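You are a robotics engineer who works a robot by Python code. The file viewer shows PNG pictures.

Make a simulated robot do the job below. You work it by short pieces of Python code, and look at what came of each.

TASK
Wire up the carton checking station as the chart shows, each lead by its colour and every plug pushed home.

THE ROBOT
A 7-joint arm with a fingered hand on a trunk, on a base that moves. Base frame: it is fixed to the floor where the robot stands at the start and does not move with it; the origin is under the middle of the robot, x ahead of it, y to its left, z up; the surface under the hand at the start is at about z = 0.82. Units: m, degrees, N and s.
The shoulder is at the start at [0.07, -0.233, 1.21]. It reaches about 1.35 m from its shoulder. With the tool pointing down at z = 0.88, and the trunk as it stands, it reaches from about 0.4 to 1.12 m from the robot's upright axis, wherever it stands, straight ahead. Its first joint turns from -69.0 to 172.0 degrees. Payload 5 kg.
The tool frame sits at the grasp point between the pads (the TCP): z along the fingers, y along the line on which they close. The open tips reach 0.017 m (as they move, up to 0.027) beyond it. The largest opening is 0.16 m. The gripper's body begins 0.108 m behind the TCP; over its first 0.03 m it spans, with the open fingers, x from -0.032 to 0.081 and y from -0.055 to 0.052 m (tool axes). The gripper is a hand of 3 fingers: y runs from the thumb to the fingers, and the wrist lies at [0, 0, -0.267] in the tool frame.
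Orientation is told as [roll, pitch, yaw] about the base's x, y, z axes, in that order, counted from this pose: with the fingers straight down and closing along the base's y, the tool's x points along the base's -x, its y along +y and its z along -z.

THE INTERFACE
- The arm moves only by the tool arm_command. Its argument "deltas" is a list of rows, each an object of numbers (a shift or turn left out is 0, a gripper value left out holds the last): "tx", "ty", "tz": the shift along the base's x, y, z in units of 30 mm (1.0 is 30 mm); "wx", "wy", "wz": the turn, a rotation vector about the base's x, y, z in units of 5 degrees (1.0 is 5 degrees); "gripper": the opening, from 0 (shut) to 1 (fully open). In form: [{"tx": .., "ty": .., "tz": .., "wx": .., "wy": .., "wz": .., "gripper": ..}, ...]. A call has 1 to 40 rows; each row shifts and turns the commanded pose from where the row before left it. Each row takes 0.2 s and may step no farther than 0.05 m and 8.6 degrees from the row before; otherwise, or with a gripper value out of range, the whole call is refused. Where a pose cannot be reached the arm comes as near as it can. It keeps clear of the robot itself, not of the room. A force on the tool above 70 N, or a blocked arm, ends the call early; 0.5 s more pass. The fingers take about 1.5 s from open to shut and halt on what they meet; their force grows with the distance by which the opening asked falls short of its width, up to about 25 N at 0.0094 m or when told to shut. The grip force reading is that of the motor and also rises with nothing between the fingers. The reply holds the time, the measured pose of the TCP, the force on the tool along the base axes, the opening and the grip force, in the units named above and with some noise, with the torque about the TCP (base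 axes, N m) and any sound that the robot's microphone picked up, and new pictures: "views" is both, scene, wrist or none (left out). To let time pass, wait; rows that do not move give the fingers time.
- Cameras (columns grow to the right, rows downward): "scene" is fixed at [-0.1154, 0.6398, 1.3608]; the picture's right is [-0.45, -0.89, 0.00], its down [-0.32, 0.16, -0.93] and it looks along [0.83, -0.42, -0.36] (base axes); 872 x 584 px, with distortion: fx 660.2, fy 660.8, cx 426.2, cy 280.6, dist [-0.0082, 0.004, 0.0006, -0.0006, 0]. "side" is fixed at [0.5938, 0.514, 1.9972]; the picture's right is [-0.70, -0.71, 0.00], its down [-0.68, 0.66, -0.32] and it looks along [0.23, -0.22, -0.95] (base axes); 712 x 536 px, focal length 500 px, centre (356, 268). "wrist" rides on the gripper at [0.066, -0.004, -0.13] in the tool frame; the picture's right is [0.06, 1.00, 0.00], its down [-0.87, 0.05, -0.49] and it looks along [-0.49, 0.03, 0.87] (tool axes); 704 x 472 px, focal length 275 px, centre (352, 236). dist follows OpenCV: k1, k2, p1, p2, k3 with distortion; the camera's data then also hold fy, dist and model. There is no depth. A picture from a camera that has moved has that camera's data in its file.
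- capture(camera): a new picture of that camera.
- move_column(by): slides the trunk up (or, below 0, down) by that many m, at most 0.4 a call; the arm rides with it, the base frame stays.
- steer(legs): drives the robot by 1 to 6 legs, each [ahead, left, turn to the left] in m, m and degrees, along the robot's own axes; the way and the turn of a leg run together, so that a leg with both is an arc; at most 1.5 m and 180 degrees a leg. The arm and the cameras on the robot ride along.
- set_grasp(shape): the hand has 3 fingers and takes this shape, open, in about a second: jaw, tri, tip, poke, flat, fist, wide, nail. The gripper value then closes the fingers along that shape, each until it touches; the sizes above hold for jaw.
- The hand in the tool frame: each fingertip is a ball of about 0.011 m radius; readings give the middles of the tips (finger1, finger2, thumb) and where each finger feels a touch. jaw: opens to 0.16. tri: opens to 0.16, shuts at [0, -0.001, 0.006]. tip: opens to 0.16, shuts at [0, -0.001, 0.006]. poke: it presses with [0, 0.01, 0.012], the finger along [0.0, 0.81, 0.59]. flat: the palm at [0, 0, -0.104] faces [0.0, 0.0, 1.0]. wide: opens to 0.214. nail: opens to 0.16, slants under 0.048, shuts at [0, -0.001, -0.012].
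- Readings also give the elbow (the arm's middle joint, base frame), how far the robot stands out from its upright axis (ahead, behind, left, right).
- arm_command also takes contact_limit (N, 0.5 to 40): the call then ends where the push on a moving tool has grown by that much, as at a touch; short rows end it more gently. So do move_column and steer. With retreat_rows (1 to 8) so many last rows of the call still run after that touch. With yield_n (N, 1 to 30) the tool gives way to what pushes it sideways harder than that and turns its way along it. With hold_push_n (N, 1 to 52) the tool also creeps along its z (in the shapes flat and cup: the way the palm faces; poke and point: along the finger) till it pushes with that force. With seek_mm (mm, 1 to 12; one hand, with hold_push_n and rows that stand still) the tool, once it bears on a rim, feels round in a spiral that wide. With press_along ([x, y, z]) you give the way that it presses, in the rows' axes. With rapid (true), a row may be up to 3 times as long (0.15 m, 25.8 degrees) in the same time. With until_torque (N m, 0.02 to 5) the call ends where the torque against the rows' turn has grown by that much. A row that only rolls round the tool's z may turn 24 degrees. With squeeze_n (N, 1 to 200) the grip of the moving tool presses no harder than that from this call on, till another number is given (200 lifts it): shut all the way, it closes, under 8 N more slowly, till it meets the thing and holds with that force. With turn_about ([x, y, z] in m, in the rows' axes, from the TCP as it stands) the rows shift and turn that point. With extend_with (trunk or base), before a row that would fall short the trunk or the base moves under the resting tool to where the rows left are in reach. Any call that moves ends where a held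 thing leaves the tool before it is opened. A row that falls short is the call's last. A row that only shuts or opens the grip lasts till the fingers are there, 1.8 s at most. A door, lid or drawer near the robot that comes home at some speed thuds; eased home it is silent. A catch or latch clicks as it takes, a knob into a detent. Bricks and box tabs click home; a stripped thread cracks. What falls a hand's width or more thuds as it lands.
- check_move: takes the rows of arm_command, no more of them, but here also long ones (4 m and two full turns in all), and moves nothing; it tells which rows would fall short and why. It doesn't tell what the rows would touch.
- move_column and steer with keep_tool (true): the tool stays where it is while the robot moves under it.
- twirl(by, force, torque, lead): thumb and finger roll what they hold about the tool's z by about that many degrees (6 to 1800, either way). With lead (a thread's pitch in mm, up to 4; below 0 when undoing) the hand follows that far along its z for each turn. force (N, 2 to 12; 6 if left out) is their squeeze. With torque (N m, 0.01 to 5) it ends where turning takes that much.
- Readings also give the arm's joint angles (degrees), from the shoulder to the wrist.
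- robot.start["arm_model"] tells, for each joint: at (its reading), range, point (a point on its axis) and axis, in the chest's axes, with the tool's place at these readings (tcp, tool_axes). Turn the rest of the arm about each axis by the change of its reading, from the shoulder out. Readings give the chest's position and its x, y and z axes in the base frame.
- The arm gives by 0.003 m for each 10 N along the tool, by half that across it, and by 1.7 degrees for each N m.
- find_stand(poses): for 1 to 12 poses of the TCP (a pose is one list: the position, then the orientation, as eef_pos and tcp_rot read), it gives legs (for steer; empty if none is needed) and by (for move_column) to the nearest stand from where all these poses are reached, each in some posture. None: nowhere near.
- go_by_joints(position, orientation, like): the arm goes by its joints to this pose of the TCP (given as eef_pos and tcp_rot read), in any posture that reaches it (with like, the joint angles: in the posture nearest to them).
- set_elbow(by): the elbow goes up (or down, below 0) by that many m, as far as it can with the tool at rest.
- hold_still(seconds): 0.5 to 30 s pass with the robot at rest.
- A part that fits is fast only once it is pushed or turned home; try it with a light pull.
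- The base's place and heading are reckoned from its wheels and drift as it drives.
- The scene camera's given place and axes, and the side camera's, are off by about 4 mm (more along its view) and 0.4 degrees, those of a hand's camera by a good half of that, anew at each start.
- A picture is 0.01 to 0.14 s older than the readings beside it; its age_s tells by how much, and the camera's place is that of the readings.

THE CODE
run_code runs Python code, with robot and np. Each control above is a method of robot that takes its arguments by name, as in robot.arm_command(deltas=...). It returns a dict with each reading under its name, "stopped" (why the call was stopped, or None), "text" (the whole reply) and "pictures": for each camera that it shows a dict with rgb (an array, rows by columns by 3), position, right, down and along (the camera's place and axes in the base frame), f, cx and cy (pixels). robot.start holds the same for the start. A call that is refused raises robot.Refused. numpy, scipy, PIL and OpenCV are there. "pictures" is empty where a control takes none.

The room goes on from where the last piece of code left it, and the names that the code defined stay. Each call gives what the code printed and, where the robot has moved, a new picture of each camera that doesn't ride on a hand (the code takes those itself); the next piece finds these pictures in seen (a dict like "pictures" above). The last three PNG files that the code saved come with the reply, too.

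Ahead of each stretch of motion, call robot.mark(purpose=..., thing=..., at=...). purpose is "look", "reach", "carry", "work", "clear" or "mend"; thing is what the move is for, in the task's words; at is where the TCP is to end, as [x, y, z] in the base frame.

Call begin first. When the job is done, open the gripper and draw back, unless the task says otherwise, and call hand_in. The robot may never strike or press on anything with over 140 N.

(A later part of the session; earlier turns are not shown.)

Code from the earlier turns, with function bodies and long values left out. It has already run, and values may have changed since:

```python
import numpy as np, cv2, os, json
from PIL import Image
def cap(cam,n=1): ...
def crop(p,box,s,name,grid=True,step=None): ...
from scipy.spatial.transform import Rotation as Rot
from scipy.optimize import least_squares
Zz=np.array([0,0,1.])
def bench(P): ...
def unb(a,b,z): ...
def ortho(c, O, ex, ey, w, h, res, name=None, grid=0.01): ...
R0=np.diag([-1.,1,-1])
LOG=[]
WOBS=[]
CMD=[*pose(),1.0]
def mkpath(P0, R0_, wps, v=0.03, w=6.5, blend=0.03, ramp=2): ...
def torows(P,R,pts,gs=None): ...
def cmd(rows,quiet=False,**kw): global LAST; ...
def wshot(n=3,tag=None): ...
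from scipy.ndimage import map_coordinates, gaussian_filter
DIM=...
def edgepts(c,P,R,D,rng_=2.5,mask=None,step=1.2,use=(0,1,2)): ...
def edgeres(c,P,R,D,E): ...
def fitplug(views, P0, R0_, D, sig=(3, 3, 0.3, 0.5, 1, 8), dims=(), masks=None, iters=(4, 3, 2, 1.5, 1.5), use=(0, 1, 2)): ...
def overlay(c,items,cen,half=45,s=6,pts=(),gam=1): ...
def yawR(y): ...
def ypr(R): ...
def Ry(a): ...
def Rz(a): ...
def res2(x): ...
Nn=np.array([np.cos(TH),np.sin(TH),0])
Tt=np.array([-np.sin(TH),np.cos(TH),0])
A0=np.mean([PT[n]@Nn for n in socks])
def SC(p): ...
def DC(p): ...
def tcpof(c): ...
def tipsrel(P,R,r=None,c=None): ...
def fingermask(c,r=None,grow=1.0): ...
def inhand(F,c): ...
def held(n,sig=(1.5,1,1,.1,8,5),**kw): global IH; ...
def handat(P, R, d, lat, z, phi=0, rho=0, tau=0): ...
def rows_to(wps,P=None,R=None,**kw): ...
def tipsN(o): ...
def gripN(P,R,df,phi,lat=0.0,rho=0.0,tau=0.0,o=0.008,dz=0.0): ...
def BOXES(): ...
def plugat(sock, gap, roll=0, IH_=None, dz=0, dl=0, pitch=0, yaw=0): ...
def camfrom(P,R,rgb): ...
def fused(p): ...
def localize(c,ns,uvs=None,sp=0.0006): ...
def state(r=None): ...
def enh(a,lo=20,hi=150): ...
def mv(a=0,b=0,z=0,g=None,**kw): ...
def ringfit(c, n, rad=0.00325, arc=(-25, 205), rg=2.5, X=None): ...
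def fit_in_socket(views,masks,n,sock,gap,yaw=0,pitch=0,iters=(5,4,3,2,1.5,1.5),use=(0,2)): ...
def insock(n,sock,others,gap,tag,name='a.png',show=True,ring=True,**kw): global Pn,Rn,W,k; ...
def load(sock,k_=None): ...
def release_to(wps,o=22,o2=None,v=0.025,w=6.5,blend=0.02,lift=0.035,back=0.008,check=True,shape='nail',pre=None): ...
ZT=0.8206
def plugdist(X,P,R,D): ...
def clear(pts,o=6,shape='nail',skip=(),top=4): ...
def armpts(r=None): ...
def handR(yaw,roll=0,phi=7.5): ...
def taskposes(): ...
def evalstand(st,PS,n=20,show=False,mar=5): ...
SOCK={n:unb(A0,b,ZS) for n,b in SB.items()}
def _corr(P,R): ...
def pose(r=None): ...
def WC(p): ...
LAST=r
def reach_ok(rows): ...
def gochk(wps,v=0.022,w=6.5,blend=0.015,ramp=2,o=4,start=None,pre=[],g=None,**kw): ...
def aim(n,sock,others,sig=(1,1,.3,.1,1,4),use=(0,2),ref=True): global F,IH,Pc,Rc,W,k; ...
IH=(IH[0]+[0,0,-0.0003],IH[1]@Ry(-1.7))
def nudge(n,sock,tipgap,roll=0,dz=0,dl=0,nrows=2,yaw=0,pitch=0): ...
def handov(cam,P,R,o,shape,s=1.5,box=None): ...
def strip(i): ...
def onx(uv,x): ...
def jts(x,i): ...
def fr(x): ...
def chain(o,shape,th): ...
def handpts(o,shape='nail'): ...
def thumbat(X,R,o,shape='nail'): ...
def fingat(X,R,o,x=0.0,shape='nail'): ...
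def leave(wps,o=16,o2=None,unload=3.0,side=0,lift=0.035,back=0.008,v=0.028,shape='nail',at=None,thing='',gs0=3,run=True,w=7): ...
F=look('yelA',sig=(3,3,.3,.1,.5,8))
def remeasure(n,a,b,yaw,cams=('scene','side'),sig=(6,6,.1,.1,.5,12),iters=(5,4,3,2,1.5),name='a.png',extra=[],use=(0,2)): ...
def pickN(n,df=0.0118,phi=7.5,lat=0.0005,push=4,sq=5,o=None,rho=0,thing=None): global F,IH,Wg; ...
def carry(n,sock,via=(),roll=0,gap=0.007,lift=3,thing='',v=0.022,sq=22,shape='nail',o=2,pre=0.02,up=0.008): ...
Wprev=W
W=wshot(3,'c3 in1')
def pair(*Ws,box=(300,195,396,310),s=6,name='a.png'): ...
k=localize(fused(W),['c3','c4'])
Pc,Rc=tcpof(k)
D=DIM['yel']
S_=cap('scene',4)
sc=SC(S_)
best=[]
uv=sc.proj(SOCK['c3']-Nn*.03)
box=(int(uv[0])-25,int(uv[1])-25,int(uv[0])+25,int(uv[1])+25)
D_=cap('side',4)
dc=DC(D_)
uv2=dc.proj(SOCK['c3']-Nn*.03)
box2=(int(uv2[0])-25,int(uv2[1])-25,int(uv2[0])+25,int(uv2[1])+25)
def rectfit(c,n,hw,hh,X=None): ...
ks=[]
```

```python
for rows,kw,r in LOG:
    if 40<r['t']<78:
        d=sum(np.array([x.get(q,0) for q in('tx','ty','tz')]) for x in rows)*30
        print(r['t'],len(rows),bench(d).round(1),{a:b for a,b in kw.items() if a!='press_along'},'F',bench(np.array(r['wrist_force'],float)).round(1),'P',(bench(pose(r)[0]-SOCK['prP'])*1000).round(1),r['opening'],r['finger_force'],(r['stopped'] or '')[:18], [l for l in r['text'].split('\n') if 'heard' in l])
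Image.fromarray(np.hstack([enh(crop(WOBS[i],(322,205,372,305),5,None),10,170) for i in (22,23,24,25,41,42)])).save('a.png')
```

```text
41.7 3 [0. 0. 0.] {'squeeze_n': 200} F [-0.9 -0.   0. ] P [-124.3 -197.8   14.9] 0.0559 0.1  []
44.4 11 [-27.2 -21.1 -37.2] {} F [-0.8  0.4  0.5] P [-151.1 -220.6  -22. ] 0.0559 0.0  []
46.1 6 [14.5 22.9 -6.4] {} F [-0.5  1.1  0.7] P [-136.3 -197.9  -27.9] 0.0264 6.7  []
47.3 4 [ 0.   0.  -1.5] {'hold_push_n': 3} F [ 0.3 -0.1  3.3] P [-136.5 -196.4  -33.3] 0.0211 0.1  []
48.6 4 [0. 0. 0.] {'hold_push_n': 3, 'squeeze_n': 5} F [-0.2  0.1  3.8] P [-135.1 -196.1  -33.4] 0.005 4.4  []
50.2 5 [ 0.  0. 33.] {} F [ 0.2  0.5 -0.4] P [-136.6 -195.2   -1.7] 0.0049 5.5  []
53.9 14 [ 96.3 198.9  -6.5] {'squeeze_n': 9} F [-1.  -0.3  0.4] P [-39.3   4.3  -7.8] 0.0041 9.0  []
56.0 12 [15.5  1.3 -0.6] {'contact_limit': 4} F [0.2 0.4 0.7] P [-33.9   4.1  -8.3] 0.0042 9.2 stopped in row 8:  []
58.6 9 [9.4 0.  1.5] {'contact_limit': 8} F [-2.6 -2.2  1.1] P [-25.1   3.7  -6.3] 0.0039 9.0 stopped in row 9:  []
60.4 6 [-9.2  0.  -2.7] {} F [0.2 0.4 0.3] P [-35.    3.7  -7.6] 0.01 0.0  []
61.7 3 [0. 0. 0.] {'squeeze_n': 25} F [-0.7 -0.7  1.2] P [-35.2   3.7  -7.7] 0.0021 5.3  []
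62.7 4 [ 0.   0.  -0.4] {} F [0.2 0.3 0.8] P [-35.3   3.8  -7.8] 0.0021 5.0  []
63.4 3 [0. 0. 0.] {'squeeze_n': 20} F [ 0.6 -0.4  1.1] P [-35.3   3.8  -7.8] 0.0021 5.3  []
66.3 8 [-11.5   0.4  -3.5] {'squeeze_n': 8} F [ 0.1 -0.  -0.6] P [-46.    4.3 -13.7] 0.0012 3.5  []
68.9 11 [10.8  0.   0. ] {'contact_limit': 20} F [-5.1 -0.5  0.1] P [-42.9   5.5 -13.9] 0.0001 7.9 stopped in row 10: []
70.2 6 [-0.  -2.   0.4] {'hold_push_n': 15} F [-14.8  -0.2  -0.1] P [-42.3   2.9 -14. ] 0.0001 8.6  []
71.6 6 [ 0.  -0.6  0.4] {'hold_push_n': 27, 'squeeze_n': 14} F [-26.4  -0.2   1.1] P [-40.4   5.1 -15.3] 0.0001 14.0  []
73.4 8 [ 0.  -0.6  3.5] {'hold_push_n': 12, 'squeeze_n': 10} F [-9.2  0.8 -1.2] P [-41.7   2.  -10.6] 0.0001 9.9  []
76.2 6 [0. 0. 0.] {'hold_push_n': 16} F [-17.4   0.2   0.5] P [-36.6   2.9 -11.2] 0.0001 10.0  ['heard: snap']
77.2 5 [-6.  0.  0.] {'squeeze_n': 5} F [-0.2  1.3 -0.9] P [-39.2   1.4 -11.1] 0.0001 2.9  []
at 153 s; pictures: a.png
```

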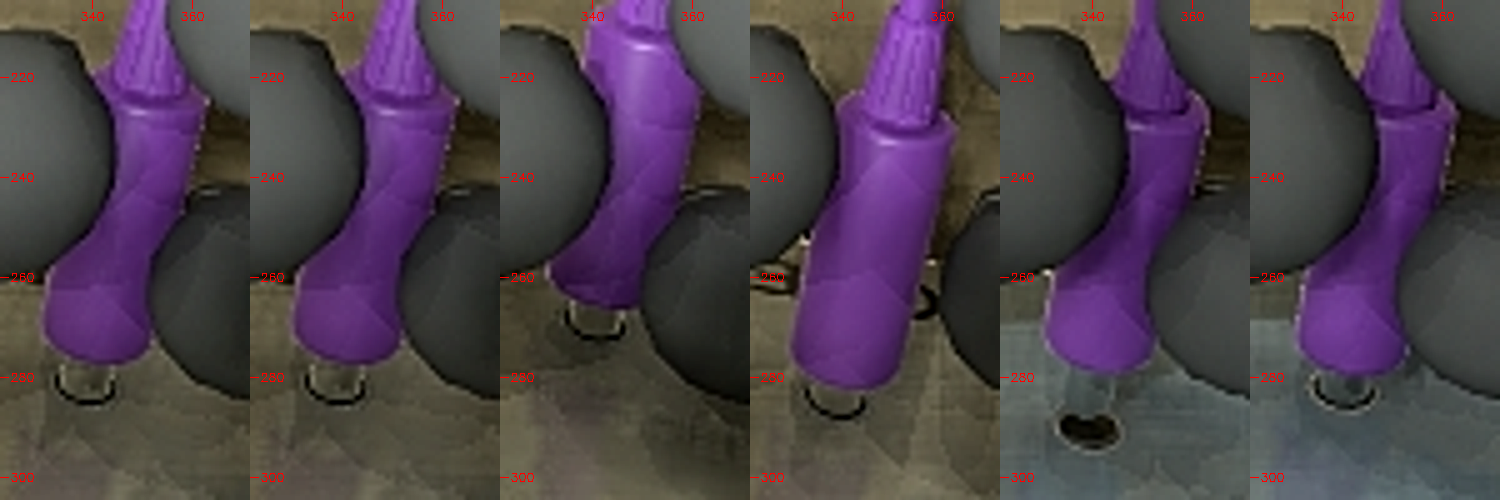

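```python
def aim(n,sock,others=(),sig=(1,1,.25,.1,1,4),use=(0,2),ring=True,ref=None,shot=True,arc=(-20,200)):
    global W,k,IH,F,Pc,Rc,TIP
    if shot: W=wshot(3,'aim '+sock)
    k=fused(W); D=DIM[n[:3]]; k=camfrom(*tcpof(k),W['rgb']); k.p=k.p+LOFF
    def fnd(s):
        if s in RECT: return rectfit(k,s,*RECT[s])
        return ringfit(k,s,rad=HOLE[s],arc=arc if s==sock else (0,350))
    k=localize(k,[sock]+list(others),{s:fnd(s) for s in [sock]+list(others)}); Pc,Rc=tcpof(k)
    F=fitplug([k],Pc+Rc@IH[0],Rc@IH[1],D,sig=sig,masks=[fingermask(k)],use=use,iters=(3,2,1.5,1.5)); IH=inhand(F,k)
    print('in hand',(IH[0]*1000).round(1),Rot.from_matrix(R0@IH[1]).as_euler('ZYX',degrees=True).round(1),F['sd'],'tips',tipsrel(F['P'],F['R'],c=k).tolist())
    TIP=bench(F['P']+F['R'][:,0]*D['pl']-SOCK[sock])*1000; print('tip rel socket',TIP.round(1),'ypr',ypr(F['R']).round(1))
    uv=k.proj(F['P']-F['R'][:,0]*.006); x0,y0=int(uv[0])-32,int(uv[1])-58
    ov=overlay(k,[(F['P'],F['R'],D)],F['P']-F['R'][:,0]*.006,58,6,pts=[SOCK[sock]],gam=.8)[:,26*6:-26*6]
    Image.fromarray(np.hstack([enh(crop(ref or Wg,(x0,y0,x0+64,y0+116),6,None)),enh(crop(W,(x0,y0,x0+64,y0+116),6,None)),ov])).save('a.png')
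RECT={s:(.00665,.00285) for s in('c4','c6','scan','weigh')}; RECT.update({s:(.0066,.0046) for s in('c1','prD')})
HOLE=dict(psA=.00325,psB=.00325,prP=.00325,c2=.00325,c3=.0022,carton=.0022,c5=.0017,count=.0017,c7=.0036,c8=.0036,lamp=.0036,stop=.0036)
LOFF=unb(.0012,-.001,0)
IH=inhand(best[0],k); Wg=W
aim('yelA','c3',shot=False)
r=cmd(nudge('yelA','c3',0.0015,nrows=2)); state()
aim('yelA','c3')
```

```text
loc shift [0.35 0.44 0.32] [-0.   -0.01  0.02] {'c3': [-0.0, -0.0]}
in hand [-17.5  -1.4  -7.5] [-1.4 -0.7 -0.1] [0.22 0.19 0.24 0.1  0.98 0.49] tips [[-32.3, 10.4, 5.6], [-3.0, 12.9, 3.0], [-17.4, -14.4, 6.1]]
tip rel socket [-4.5  0.9 -0.1] ypr [ 2.7 -0.4  0.2]
t 154.0 pos [0.8661, 0.3577, 0.8433] rot [0.0, 0.9, 19.2] F [-5.3, -1.7, 0.4] open 0.0003 grip 21.6 stop None
   err mm [-3.4  0.5 -0.9] deg [-0.1  0.2 -0. ] q [107.9, 44.2, -118.6, 94.1, -73.9, 12.0, 55.4] elb [ 0.64 -0.22  1.32]
   F bench [-5.6  0.   0.4] mean None touch [[0.009, 0.0028, -0.0019], [-0.0121, 0.0041, -0.0032], [-0.0022, -0.0058, -0.0027]] | []
loc shift [ 0.58 -0.6   0.39] [ 0.01 -0.01 -0.02] {'c3': [0.0, -0.0]}
in hand [-17.3  -1.3  -7.5] [-1.3 -0.7 -0.1] [0.22 0.21 0.24 0.1  0.99 0.54] tips [[-33.1, 10.2, 4.0], [-2.8, 12.8, 3.1], [-16.9, -13.6, 5.4]]
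tip rel socket [-3.5 -1.   0.1] ypr [ 0.   0.2 -0.1]
at 154 s; pictures: scene, side, a.png
```

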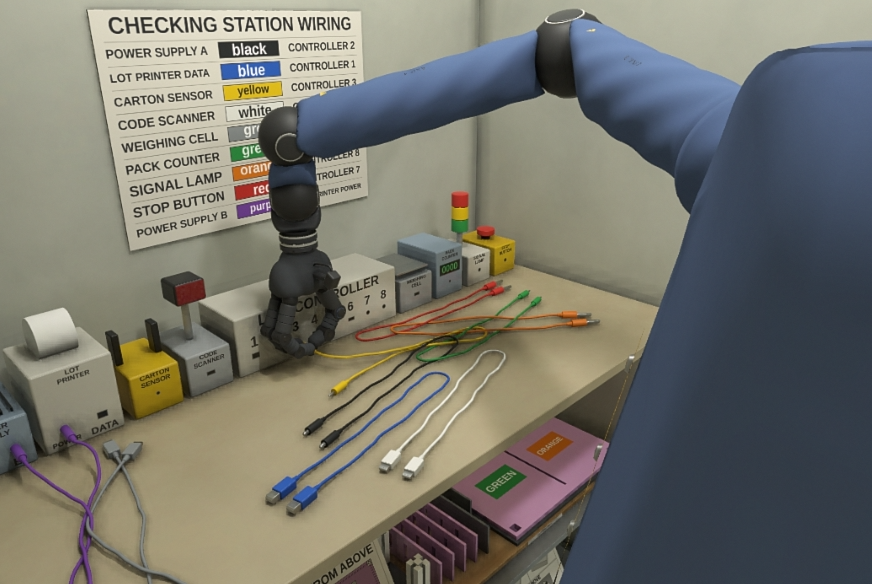

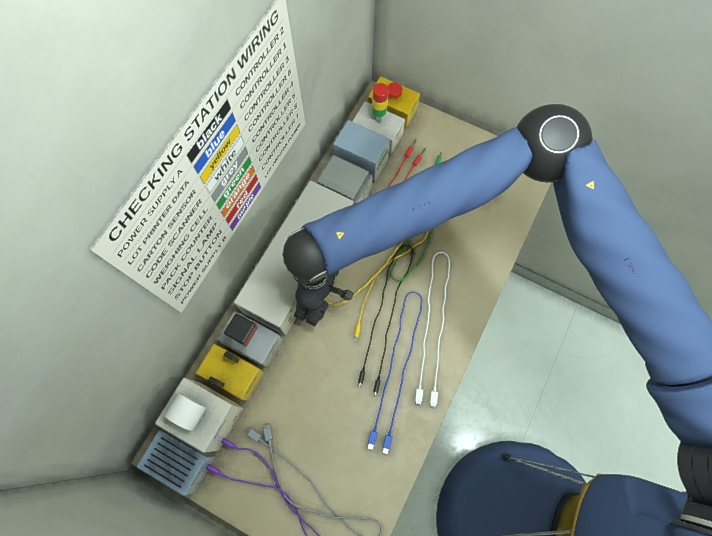

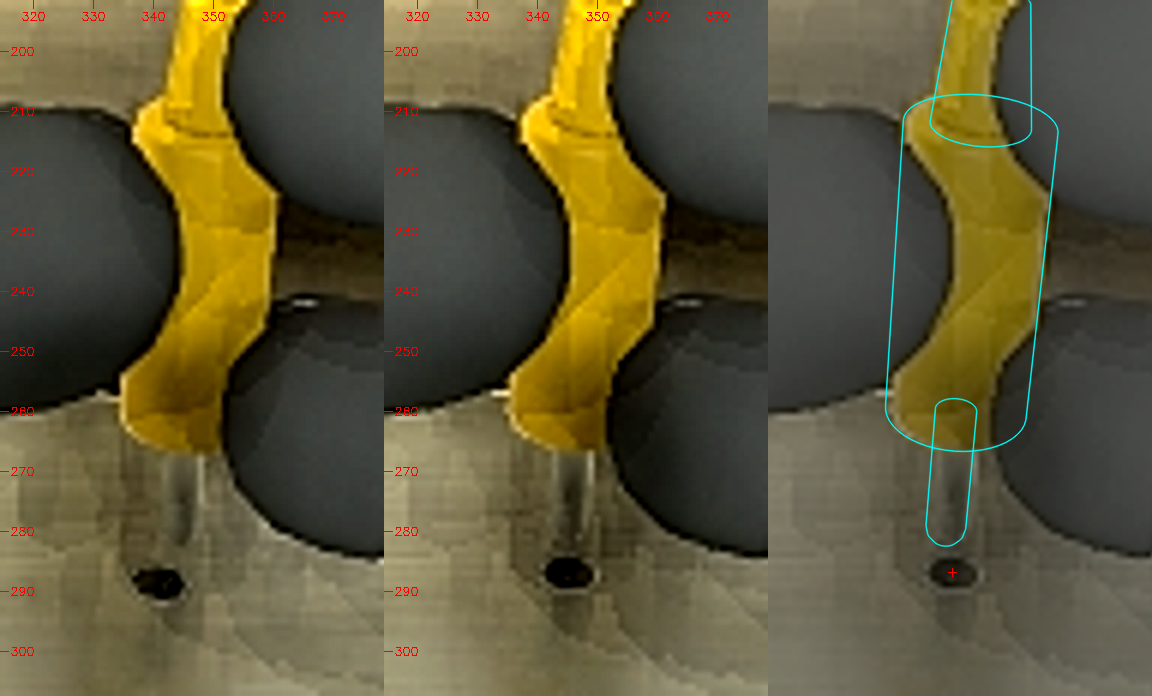

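```python
print(LAST['ft_torque'])
def fit_tipon(k,n,sock,P0,R0_,a_tip=0.0,use=(0,2),psig=4):
    D=DIM[n[:3]]; tip=P0+R0_[:,0]*D['pl']; ray=tip-k.p; tip=k.p+ray*((A0+a_tip-k.p@Nn)/(ray@Nn)); y,p_,_=ypr(R0_)
    x=np.array([tip@Tt,tip[2],y,p_]); m=fingermask(k)
    def un(x): R=yawR(x[2])@Ry(x[3]); return unb(A0+a_tip,x[0],x[1])-R[:,0]*D['pl'],R
    for rg in(4,3,2,1.5,1.5):
        E=edgepts(k,*un(x),D,rg,m,use=use)
        def f(x):
            r=edgeres(k,*un(x),D,E); s=0.35*rg/1.5; return np.r_[np.sign(r)*np.sqrt(np.log1p((r/s)**2))*s/0.6,x[3]/psig]
        so=least_squares(f,x,x_scale=[1e-3,1e-3,1,1]); x=so.x
    P,R=un(x); return dict(P=P,R=R,D=D,med=np.median(np.abs(edgeres(k,P,R,D,E))),n=len(E))
for use in((0,1,2),(0,2)):
    Fq=fit_tipon(k,'yelA','c3',F['P'],F['R'],0.0002,use=use); ih=inhand(Fq,k)
    print((ih[0]*1000).round(1),ypr(Fq['R']).round(1),Fq['med'],'tip',(bench(Fq['P']+Fq['R'][:,0]*.014-SOCK['c3'])*1000).round(1),tipsrel(Fq['P'],Fq['R'],c=k).tolist())
print('touch rel plug',((np.array(LAST['touch'])@Rc.T+Pc-Fq['P'])@Fq['R']*1000).round(1).tolist())
sc=SC(cap('scene',4))
Image.fromarray(np.hstack([overlay(k,[(Fq['P'],Fq['R'],Fq['D'])],Fq['P']-Fq['R'][:,0]*.008,50,7,gam=.8),overlay(sc,[(Fq['P'],Fq['R'],Fq['D'])],SOCK['c3']-Nn*.03,25,14,gam=.7)])).save('a.png')
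```

```text
[-0.04, -0.03, 0.02]
[-21.2  -0.3  -3.2] [ 2.5 -5.8 -0. ] 0.30930861116650465 tip [ 0.2  0.7 -2.8] [[-35.4, 10.7, 12.1], [-5.3, 12.0, 7.9], [-20.1, -13.8, 11.9]]
[-21.1  -0.7  -2.7] [ 1.6 -2.1 -0. ] 0.2585401160772361 tip [ 0.2  0.  -4.2] [[-36.2, 10.5, 10.2], [-5.9, 12.3, 8.1], [-20.5, -13.8, 11.0]]
touch rel plug [[-30.1, 3.6, 0.7], [-9.0, 4.8, 0.9], [-18.9, -5.1, 0.9]]
at 154 s; pictures: a.png
```

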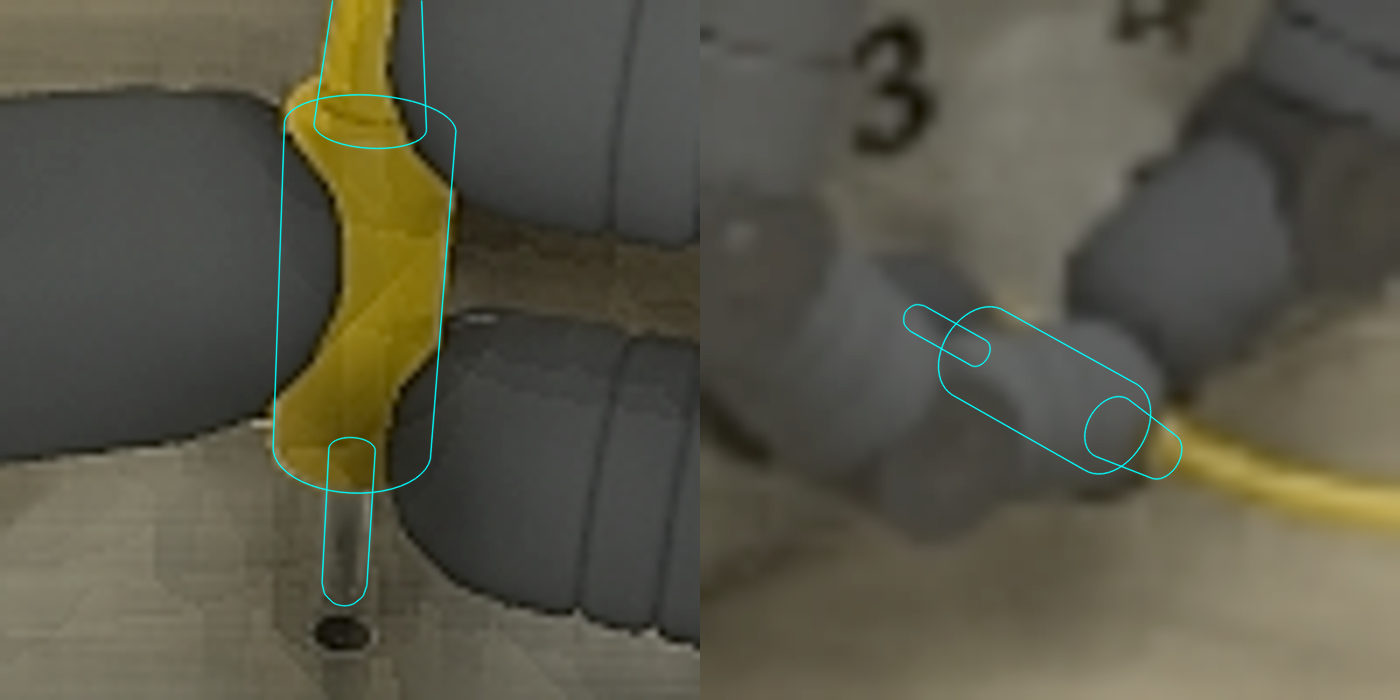

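```python
IH=inhand(Fq,k); Wg=W
robot.mark(purpose='mend',thing='line the yellow pin up with CONTROLLER 3',at=plugat('c3',.016)[0].tolist())
P1,R1=plugat('c3',.014+.0015); Pcmd=Pc+Nn*.0012
rows=[mv(-3.2)]+torows(Pcmd-Nn*.0032,Rc,[(P1-Nn*.0012,R1),(P1,R1)])
r=cmd(rows); state()
aim('yelA','c3',sig=(.3,.3,.15,.1,.5,1))
```

```text
t 155.1 pos [0.8643, 0.3592, 0.8487] rot [0.2, 2.8, 17.5] F [0.9, 0.0, -0.6] open 0.0003 grip 22.0 stop None
   err mm [-1.7  1.6 -0.9] deg [ 0.1  0.1 -0.1] q [110.6, 42.5, -122.5, 93.2, -72.4, 16.2, 57.0] elb [ 0.65 -0.2   1.34]
   F bench [ 0.9 -0.3 -0.6] mean None touch [[0.0088, 0.0029, -0.0022], [-0.011, 0.0043, -0.0026], [-0.0025, -0.0058, -0.0033]] | []
loc shift [ 0.33 -0.25  0.24] [ 0.   -0.01 -0.01] {'c3': [0.0, -0.0]}
in hand [-21.   -0.5  -2.7] [ 0.5 -2.9  0. ] [0.15 0.17 0.14 0.1  0.49 0.45] tips [[-36.0, 10.5, 10.2], [-5.6, 12.2, 8.1], [-20.4, -13.8, 11.0]]
tip rel socket [-1.1  1.9 -0.8] ypr [ 0.2 -0.1  0.3]
at 155 s; pictures: scene, side, a.png
```

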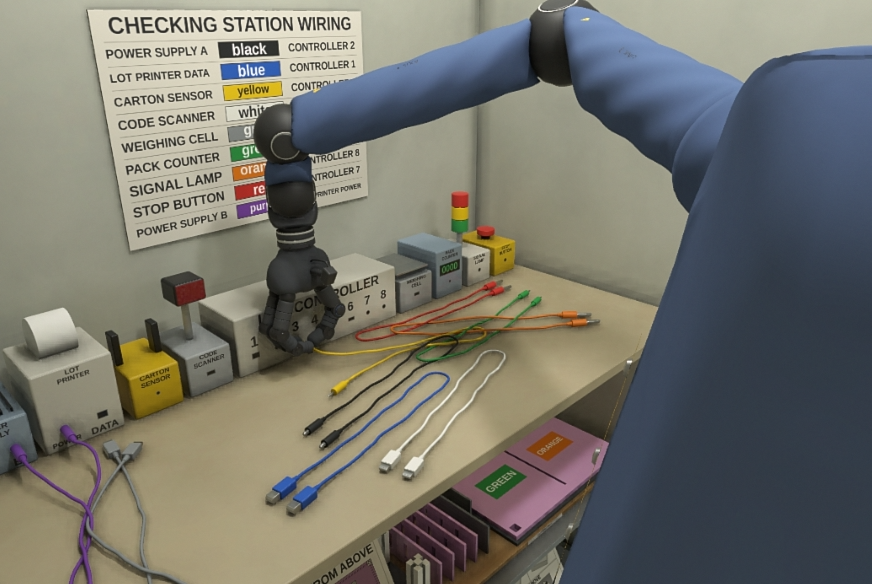

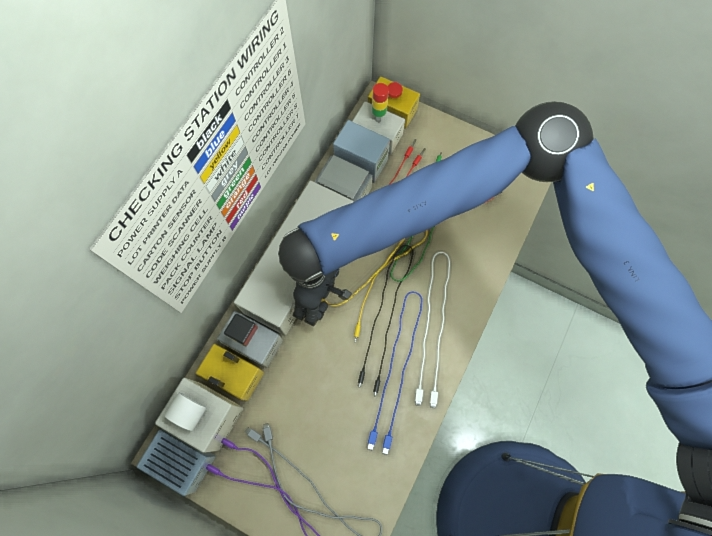

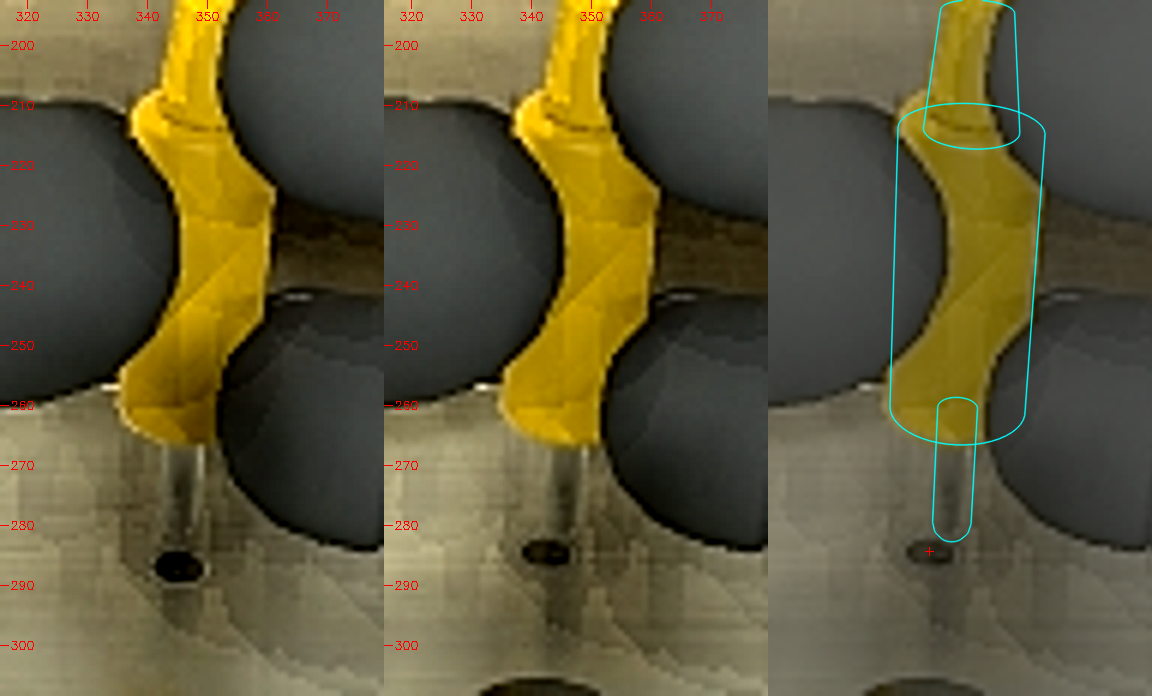

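```python
r=cmd([mv(0.2,-1.7,0.9)]); state()
aim('yelA','c3',sig=(.3,.3,.15,.1,.5,1),arc=(0,180))
```

```text
t 155.5 pos [0.8641, 0.3573, 0.8486] rot [0.2, 2.8, 17.5] F [-0.1, -0.1, 1.0] open 0.0 grip 22.1 stop None
   err mm [-2.6  1.5 -1.9] deg [ 0.1  0.1 -0.1] q [110.6, 42.7, -122.5, 93.3, -72.5, 16.2, 56.9] elb [ 0.65 -0.21  1.34]
   F bench [-0.1 -0.1  1. ] mean None touch [[0.0088, 0.003, -0.0019], [-0.0118, 0.0042, -0.002], [-0.0017, -0.0051, -0.0025]] | []
loc shift [0.76 0.04 0.54] [ 0.01 -0.02  0.  ] {'c3': [-0.0, -0.0]}
in hand [-21.   -0.5  -2.7] [ 0.4 -2.9  0. ] [0.16 0.16 0.14 0.1  0.49 0.44] tips [[-36.0, 10.4, 10.2], [-5.7, 12.1, 8.0], [-20.4, -13.9, 11.0]]
tip rel socket [-1.3 -0.5 -0.2] ypr [ 0.  -0.1  0.2]
at 156 s; pictures: scene, side, a.png
```

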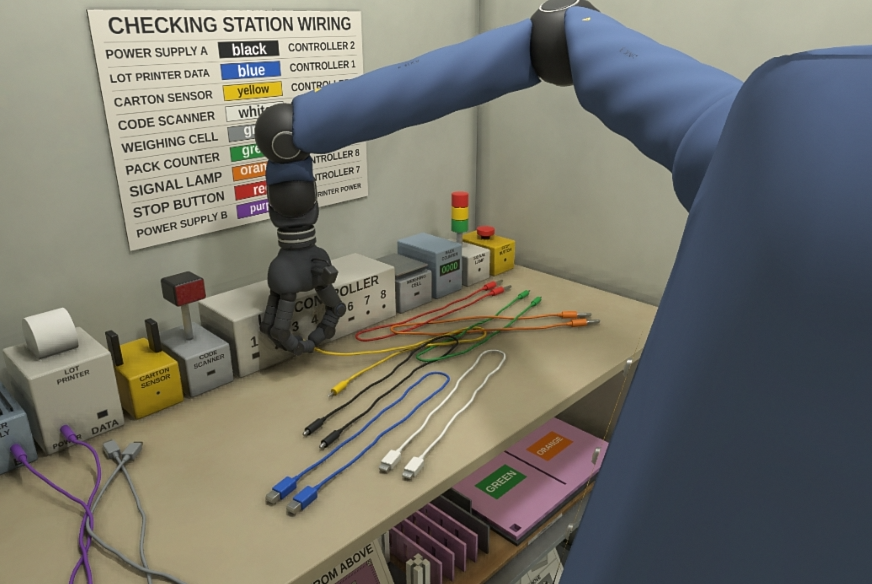

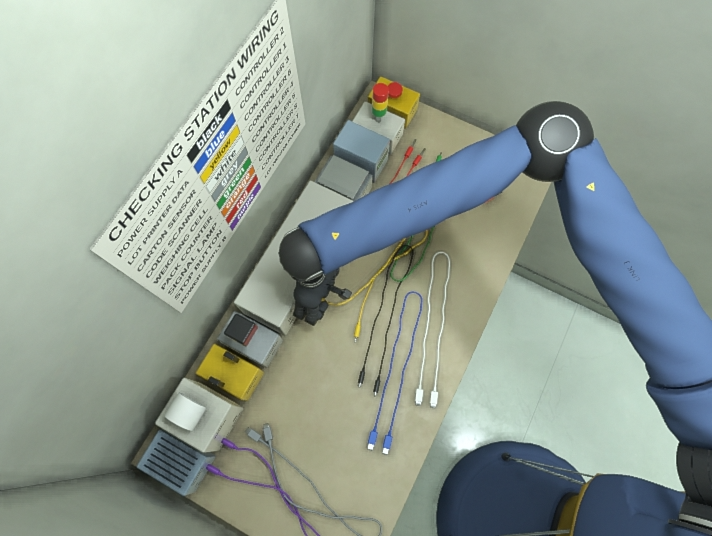

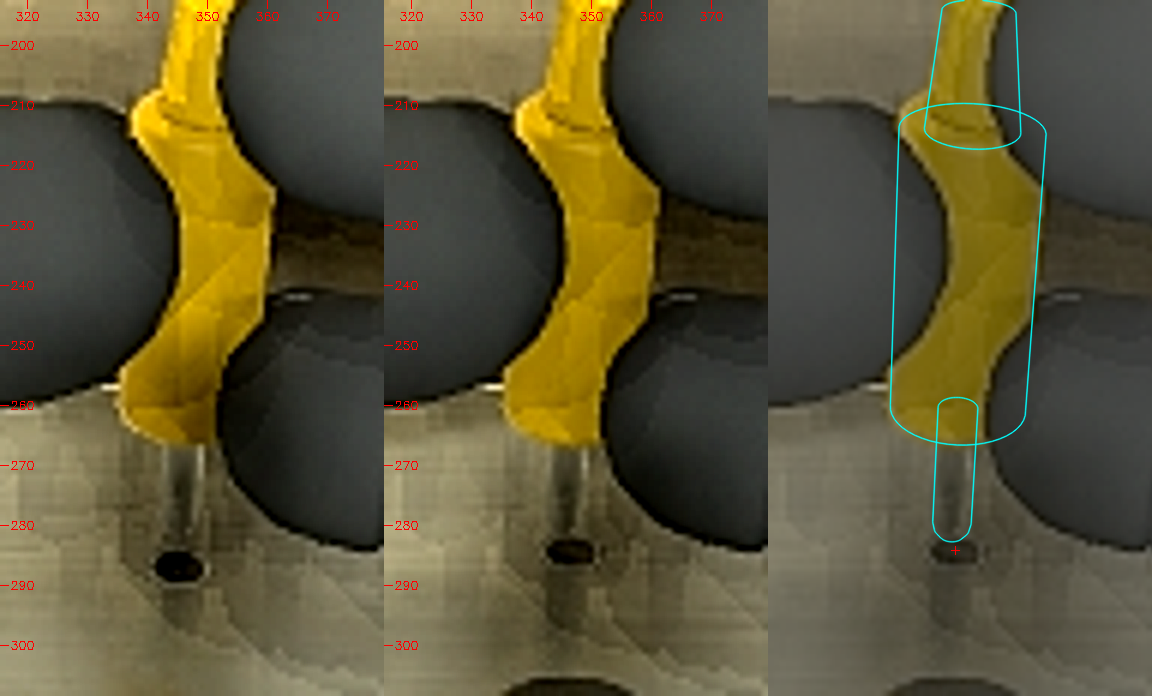

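```python
robot.mark(purpose='work',thing='yellow plug into CONTROLLER 3',at=plugat('c3',0)[0].tolist())
Ps=pose()[0]; CMD[0],CMD[1]=pose(); Wprev=W
r=cmd([mv(1.0,0.3,0.2)]+[mv(1.2)]*7,contact_limit=5); state()
print('moved',(bench(pose()[0]-Ps)*1000).round(1))
W=wshot(3,'c3 in2'); pair(Wprev,W)
```

```text
t 157.4 pos [0.8707, 0.3588, 0.8492] rot [0.3, 2.7, 17.7] F [-2.8, -1.2, 1.8] open 0.0 grip 22.1 stop stopped in row 7: the force on the tool changed by as much as was asked; the commanded pose now lies on the row's line, as far along as the tool got
   err mm [-2.7 -0.9  0.4] deg [ 0.1 -0.1  0.2] q [110.4, 42.4, -122.4, 92.5, -72.4, 16.1, 56.4] elb [ 0.65 -0.2   1.34]
   F bench [-3.  -0.3  1.8] mean None touch [[0.0089, 0.0027, -0.0019], [-0.0119, 0.0042, -0.0027], [-0.0004, -0.0053, -0.0024]] | []
moved [ 6.7 -0.6  0.6]
at 157 s; pictures: scene, side, a.png
```

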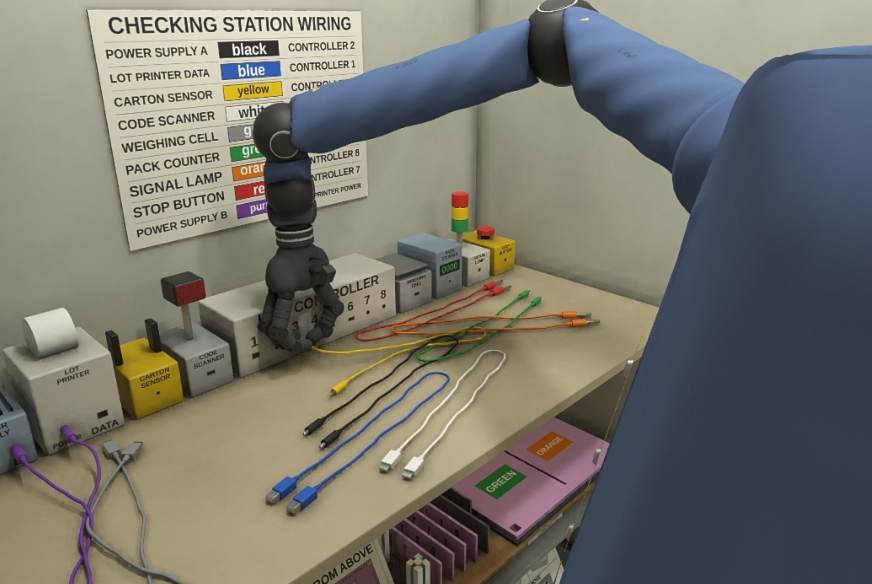

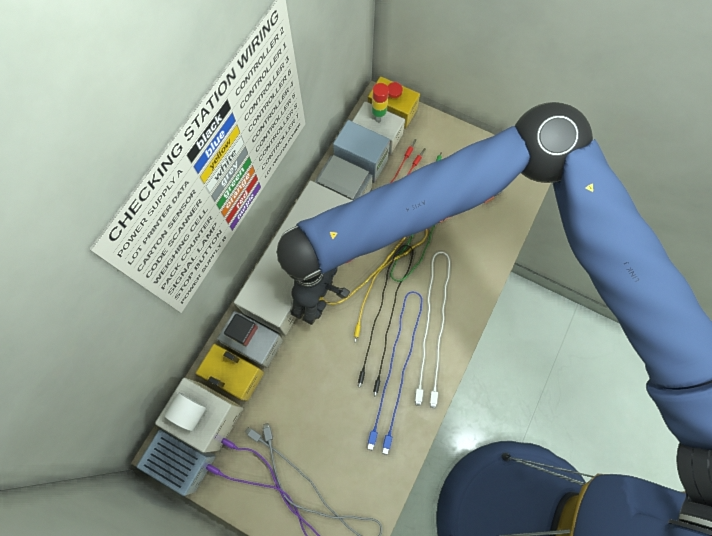

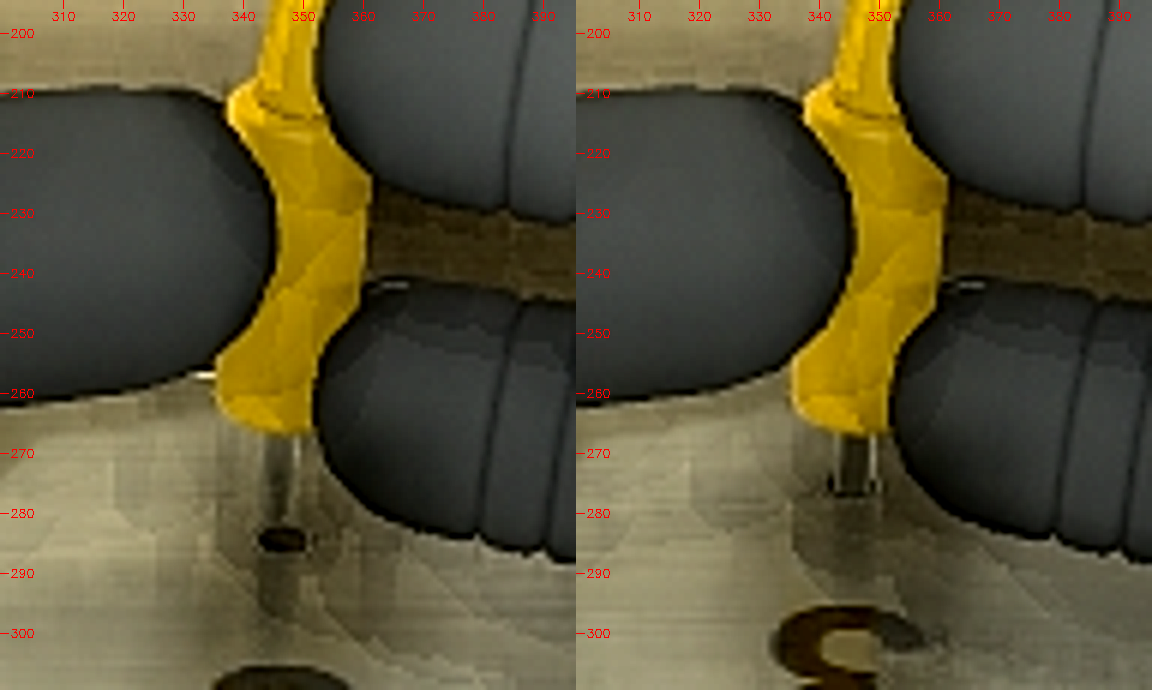

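```python
NL=[float(x) for x in Nn]
Ps=pose()[0]; CMD[0],CMD[1]=pose(); Wprev=W
r=cmd([mv(0.5,0,0.2),{},{},{},{}],hold_push_n=15,press_along=NL); state()
print('moved',(bench(pose()[0]-Ps)*1000).round(1))
W=wshot(3,'c3 in3'); pair(Wprev,W)
```

```text
t 158.8 pos [0.8725, 0.3589, 0.8495] rot [0.1, 2.0, 18.4] F [-12.9, -3.6, 0.9] open 0.0 grip 22.2 stop None
   err mm [ 1.2 -0.5  0.1] deg [ 0.  -0.7  0.7] q [110.4, 42.4, -122.4, 92.5, -72.1, 15.6, 55.7] elb [ 0.65 -0.2   1.34]
   F bench [-13.4   0.5   0.9] mean [-10.52, -3.02, -0.23] touch [[0.0094, 0.0035, -0.0027], [-0.0121, 0.0037, -0.0034], [-0.0016, -0.0054, -0.0031]] | []
moved [ 1.7 -0.5  0.3]
at 159 s; pictures: scene, side, a.png
```

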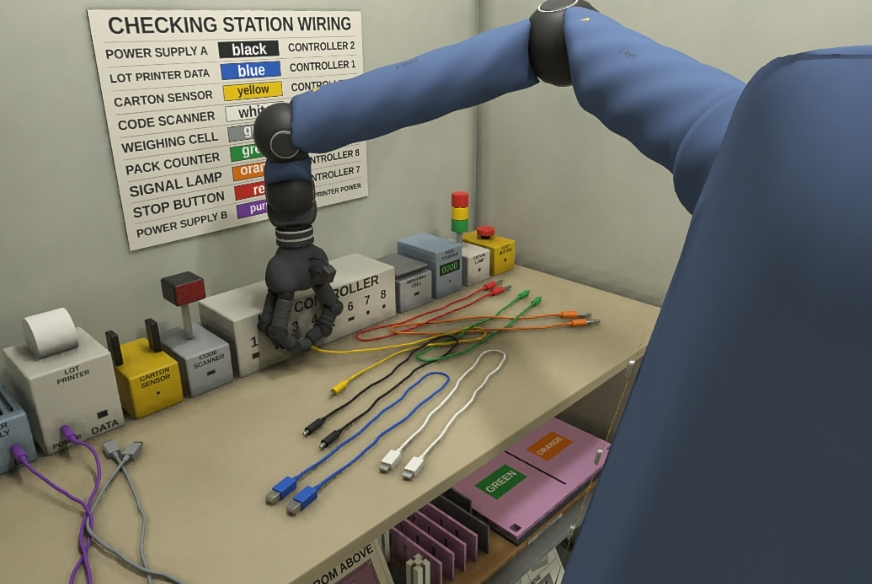

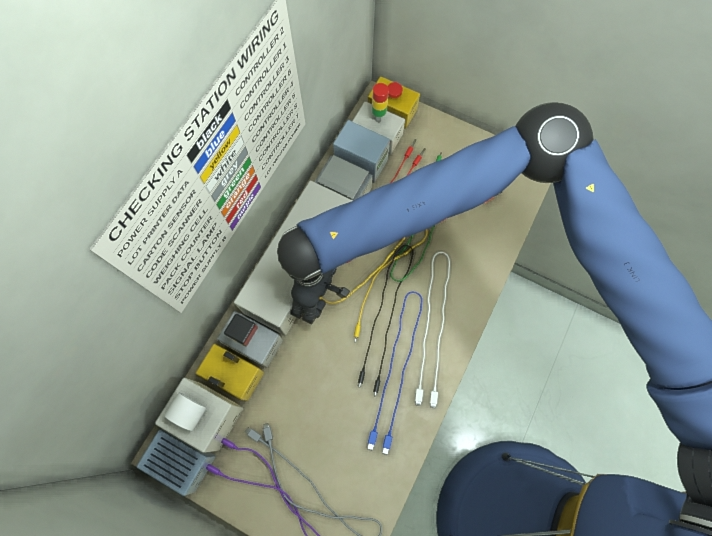

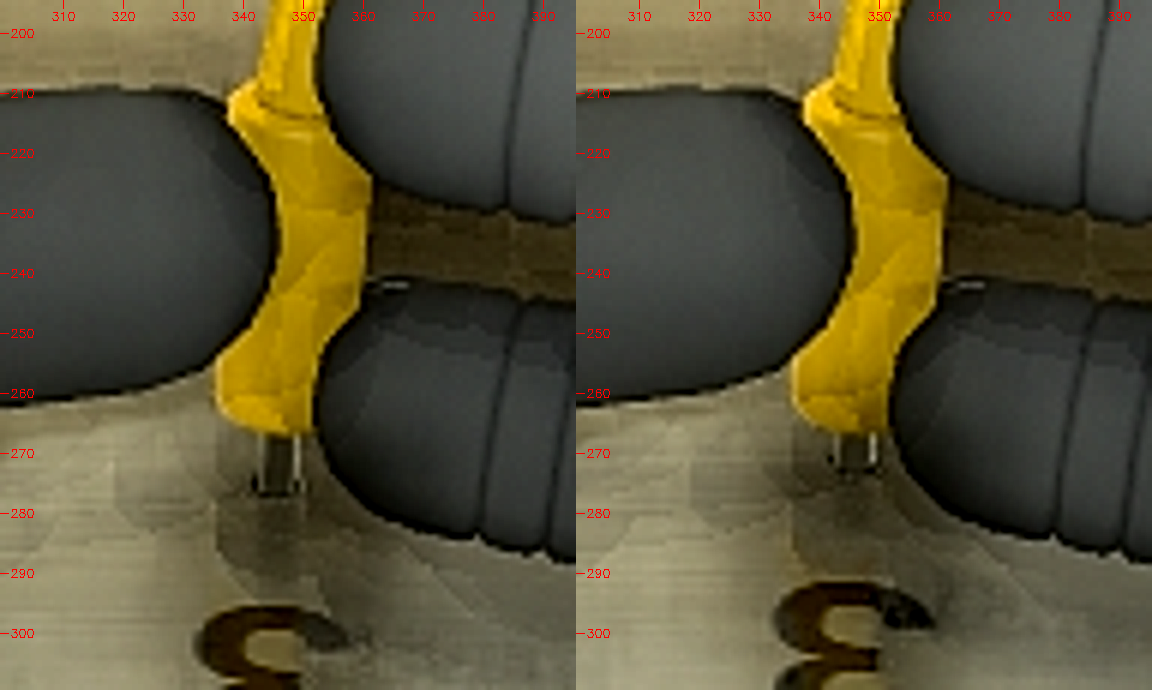

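```python
def rehand(df,phi,zax,lat=0.0,roll=0):
    # in-hand pose of the plug: axis centred between front finger and thumb
    Rt=Rz(phi)@R0; T=np.array([[-.015,.0135,-.0115],[0,-.0145,-.013]])@Rt.T
    Pt=np.array([-df-T[0,0],lat-.0005-(T[0,1]+T[1,1])/2,zax/1000])   # TCP in the plug's frame (z up)
    return Rt.T@(-Pt),Rt.T
k=fused(W); k=camfrom(*tcpof(k),W['rgb']); k.p=k.p+LOFF; Pc,Rc=tcpof(k)
Pp=Pc+Rc@IH[0]; print('plug front rel socket',(bench(Pp-SOCK['c3'])*1000).round(1),ypr(Rc@IH[1]).round(1))
ih=rehand(.0122,5.5,-10); print((ih[0]*1000).round(1))
gap=-(Pp-SOCK['c3'])@Nn; Rt=yawR(0)@ih[1].T; Pt=Pp-Rt@ih[0]
print('shift',(bench(Pt-Pc)*1000).round(1),clear([(Pt,Rt)],o=13),clear([(Pt+Nn*gap,Rt)],o=1))
robot.mark(purpose='work',thing='yellow plug home in CONTROLLER 3',at=(Pt+Nn*gap).tolist())
P0=Pc-Nn*.0003
rows=[mv(-2.3),dict(gripper=13/160)]+torows(P0,Rc,mkpath(P0,Rc,[(Pt,Rt)],v=.005,w=3,ramp=0))
r=cmd(rows); state()
Wprev=W; W=wshot(3,'c3 regrip'); k=fused(W); k=camfrom(*tcpof(k),W['rgb']); k.p=k.p+LOFF
Pn,Rn=fit_in_socket([k],[fingermask(k)],'yelA','c3',gap,use=(0,1,2)); print(tipsrel(Pn,Rn,LAST,k).tolist())
Image.fromarray(np.hstack([enh(overlay(k,[],Pn-Rn[:,0]*.012,48,6)),overlay(k,[(Pn,Rn,DIM['yel'])],Pn-Rn[:,0]*.012,48,6,pts=[SOCK['c3']],gam=.8)])).save('a.png')
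```

```text
plug front rel socket [-7.9 -0.2  0.6] [ 1.  -0.9  0.2]
[-25.8  -1.8 -10. ]
shift [-4.8 -1.  -8. ] {'ctl': (10.0, 'f2.0.00'), 'table': (22.7, 'f1.0.00'), 'scan': (50.7, 'f2.2.00'), 'head': (75.2, 'f2.2.00')} {'ctl': (1.5, 'f2.0.00'), 'table': (22.5, 'f1.0.00'), 'scan': (51.5, 'f2.2.00'), 'head': (71.9, 'f2.2.00')}
t 160.9 pos [0.87, 0.3567, 0.8418] rot [-0.1, 0.8, 22.3] F [-0.5, -1.0, 0.2] open 0.0139 grip 0.1 stop None
   err mm [ 5.  -0.8  0.4] deg [-0.3 -0.  -0.3] q [110.4, 43.2, -122.7, 94.4, -71.1, 13.5, 53.0] elb [ 0.64 -0.21  1.34]
   F bench [-0.8 -0.8  0.2] mean None touch None | []
gap 8.8(0.6) mm yaw 4.5(0.3) pitch(nose down+) 2.8(2.7) off -0.65 0.04 [117]
[[-37.8, 18.5, -0.4], [-7.4, 20.1, 1.0], [-22.8, -17.6, 2.3]]
at 161 s; pictures: scene, side, a.png
```

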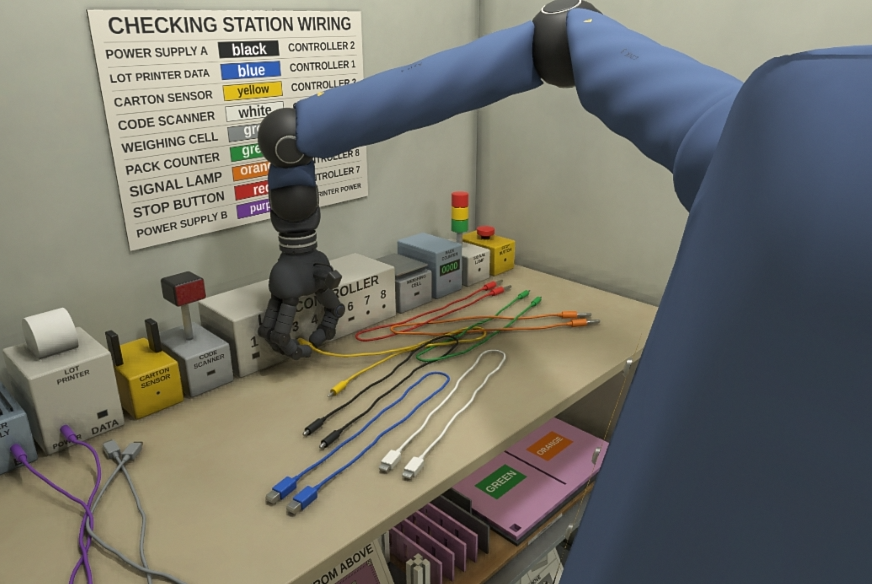

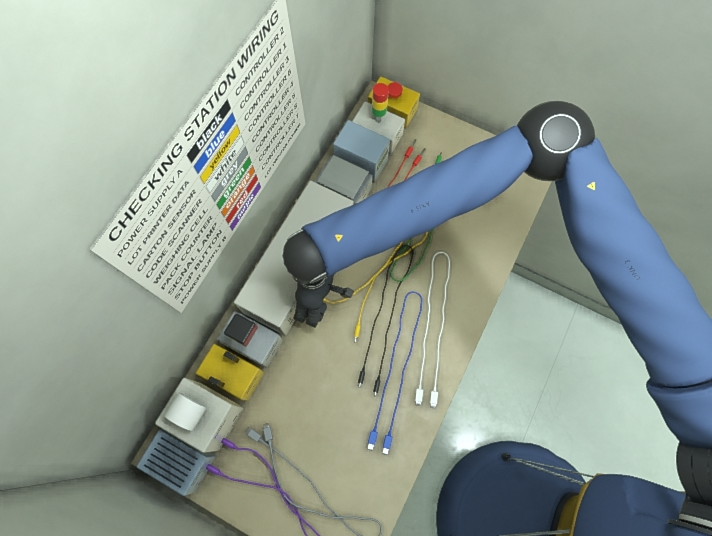

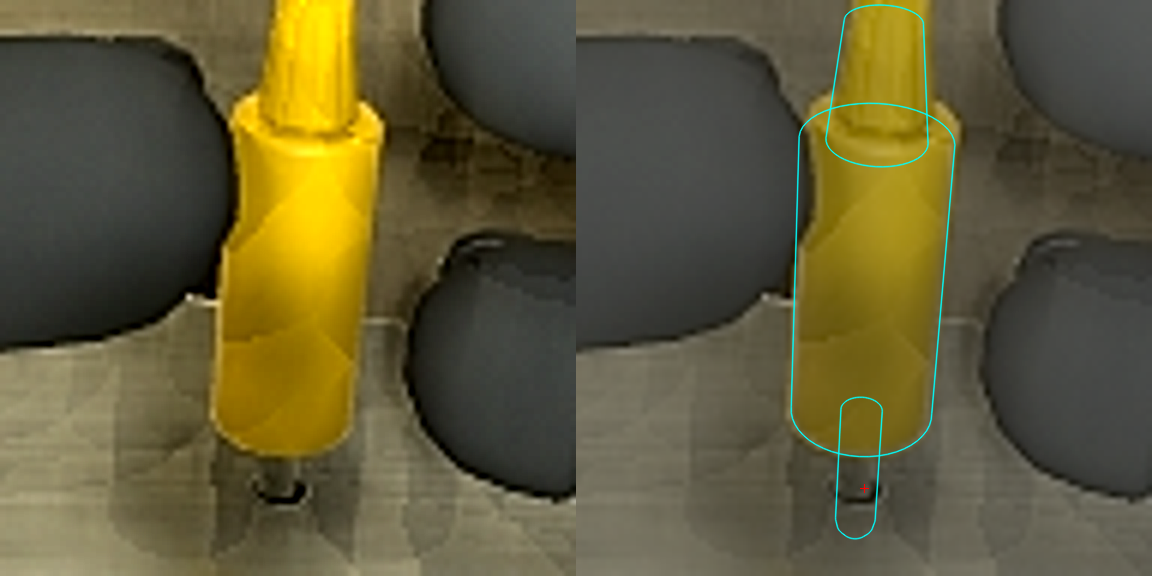

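```python
def seam(c,P,R,D,Ls=np.arange(.021,.033,.0001),arc=35):
    # distance behind the front at which the boot's dark seam shows, for the given pose
    g=gaussian_filter(c.rgb.astype(float).mean(2),0.4); an=np.radians(np.linspace(-arc,arc,9)); v=[]
    for L in Ls:
        X=P+np.c_[np.full(9,-L),np.sin(an)*D['b0']/2,np.cos(an)*D['b0']/2]@R.T; uv=c.proj(X)-.5; v.append(map_coordinates(g,uv.T[::-1],order=3).mean())
    v=np.array(v); d=v[8:-8]-(v[:-16]+v[16:])/2; i=d.argmin(); return Ls[8+i],d[i]
def frontedge(c,P,R,D,arc=35):
    g=gaussian_filter(c.rgb.astype(np.float32),(0.4,0.4,0)); an=np.radians(np.linspace(-arc,arc,9)); Ls=np.arange(-.004,.004,.0001); v=[]
    for L in Ls:
        X=P+np.c_[np.full(9,L),np.sin(an)*D['w']/2,np.cos(an)*D['w']/2]@R.T; uv=c.proj(X)-.5; v.append([map_coordinates(g[...,ch],uv.T[::-1],order=3).mean() for ch in range(3)])
    v=np.array(v); v=v/v.sum(1,keepdims=True); d=np.linalg.norm(v[6:]-v[:-6],axis=1); return Ls[3+d.argmax()]
D=DIM['yel']
for w_ in WOBS[46:]:
    print(w_['tag'],end='; ')
print()
for i,n,a,b,y in((46,'yelB',.8618,.1085,86.7),(47,'yelA',.8938,.0968,69.3)):
    kk=fused(WOBS[i]); q=fitplug([kk],unb(a,b,ZT+.00595),yawR(y),D,sig=(2,2,.05,.05,.05,3),masks=[fingermask(kk,WOBS[i]['r'])],iters=(3,2,1.5)); print(n,seam(kk,q['P'],q['R'],D),frontedge(kk,q['P'],q['R'],D))
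for pit in(-6,-3,0,3):
    Rq=yawR(4.3)@Ry(pit); g_=.0083
    for it in range(3): Pq=SOCK['c3']-Tt*.0005-Rq[:,0]*g_; g_-=frontedge(k,Pq,Rq,D)
    print(pit,round(g_,4),seam(k,Pq,Rq,D))
```

```text
hover yel; yelA; yelA; aim c3; aim c3; aim c3; c3 in1; aim c3; aim c3; aim c3; c3 in2; c3 in3; c3 regrip; 
yelB (np.float64(0.02779999999999996), np.float64(-36.490974669156984)) 0.000599999999999992
yelA (np.float64(0.02789999999999996), np.float64(-19.44010296570805)) -0.0008000000000000056
-6 0.0075 (np.float64(0.026999999999999965), np.float64(-24.606361287432208))
-3 0.0081 (np.float64(0.027299999999999963), np.float64(-24.04370565540924))
0 0.0087 (np.float64(0.02779999999999996), np.float64(-23.50399976245491))
3 0.0094 (np.float64(0.028299999999999957), np.float64(-22.697191078460193))
at 161 s; pictures: none, as the robot has not moved
```

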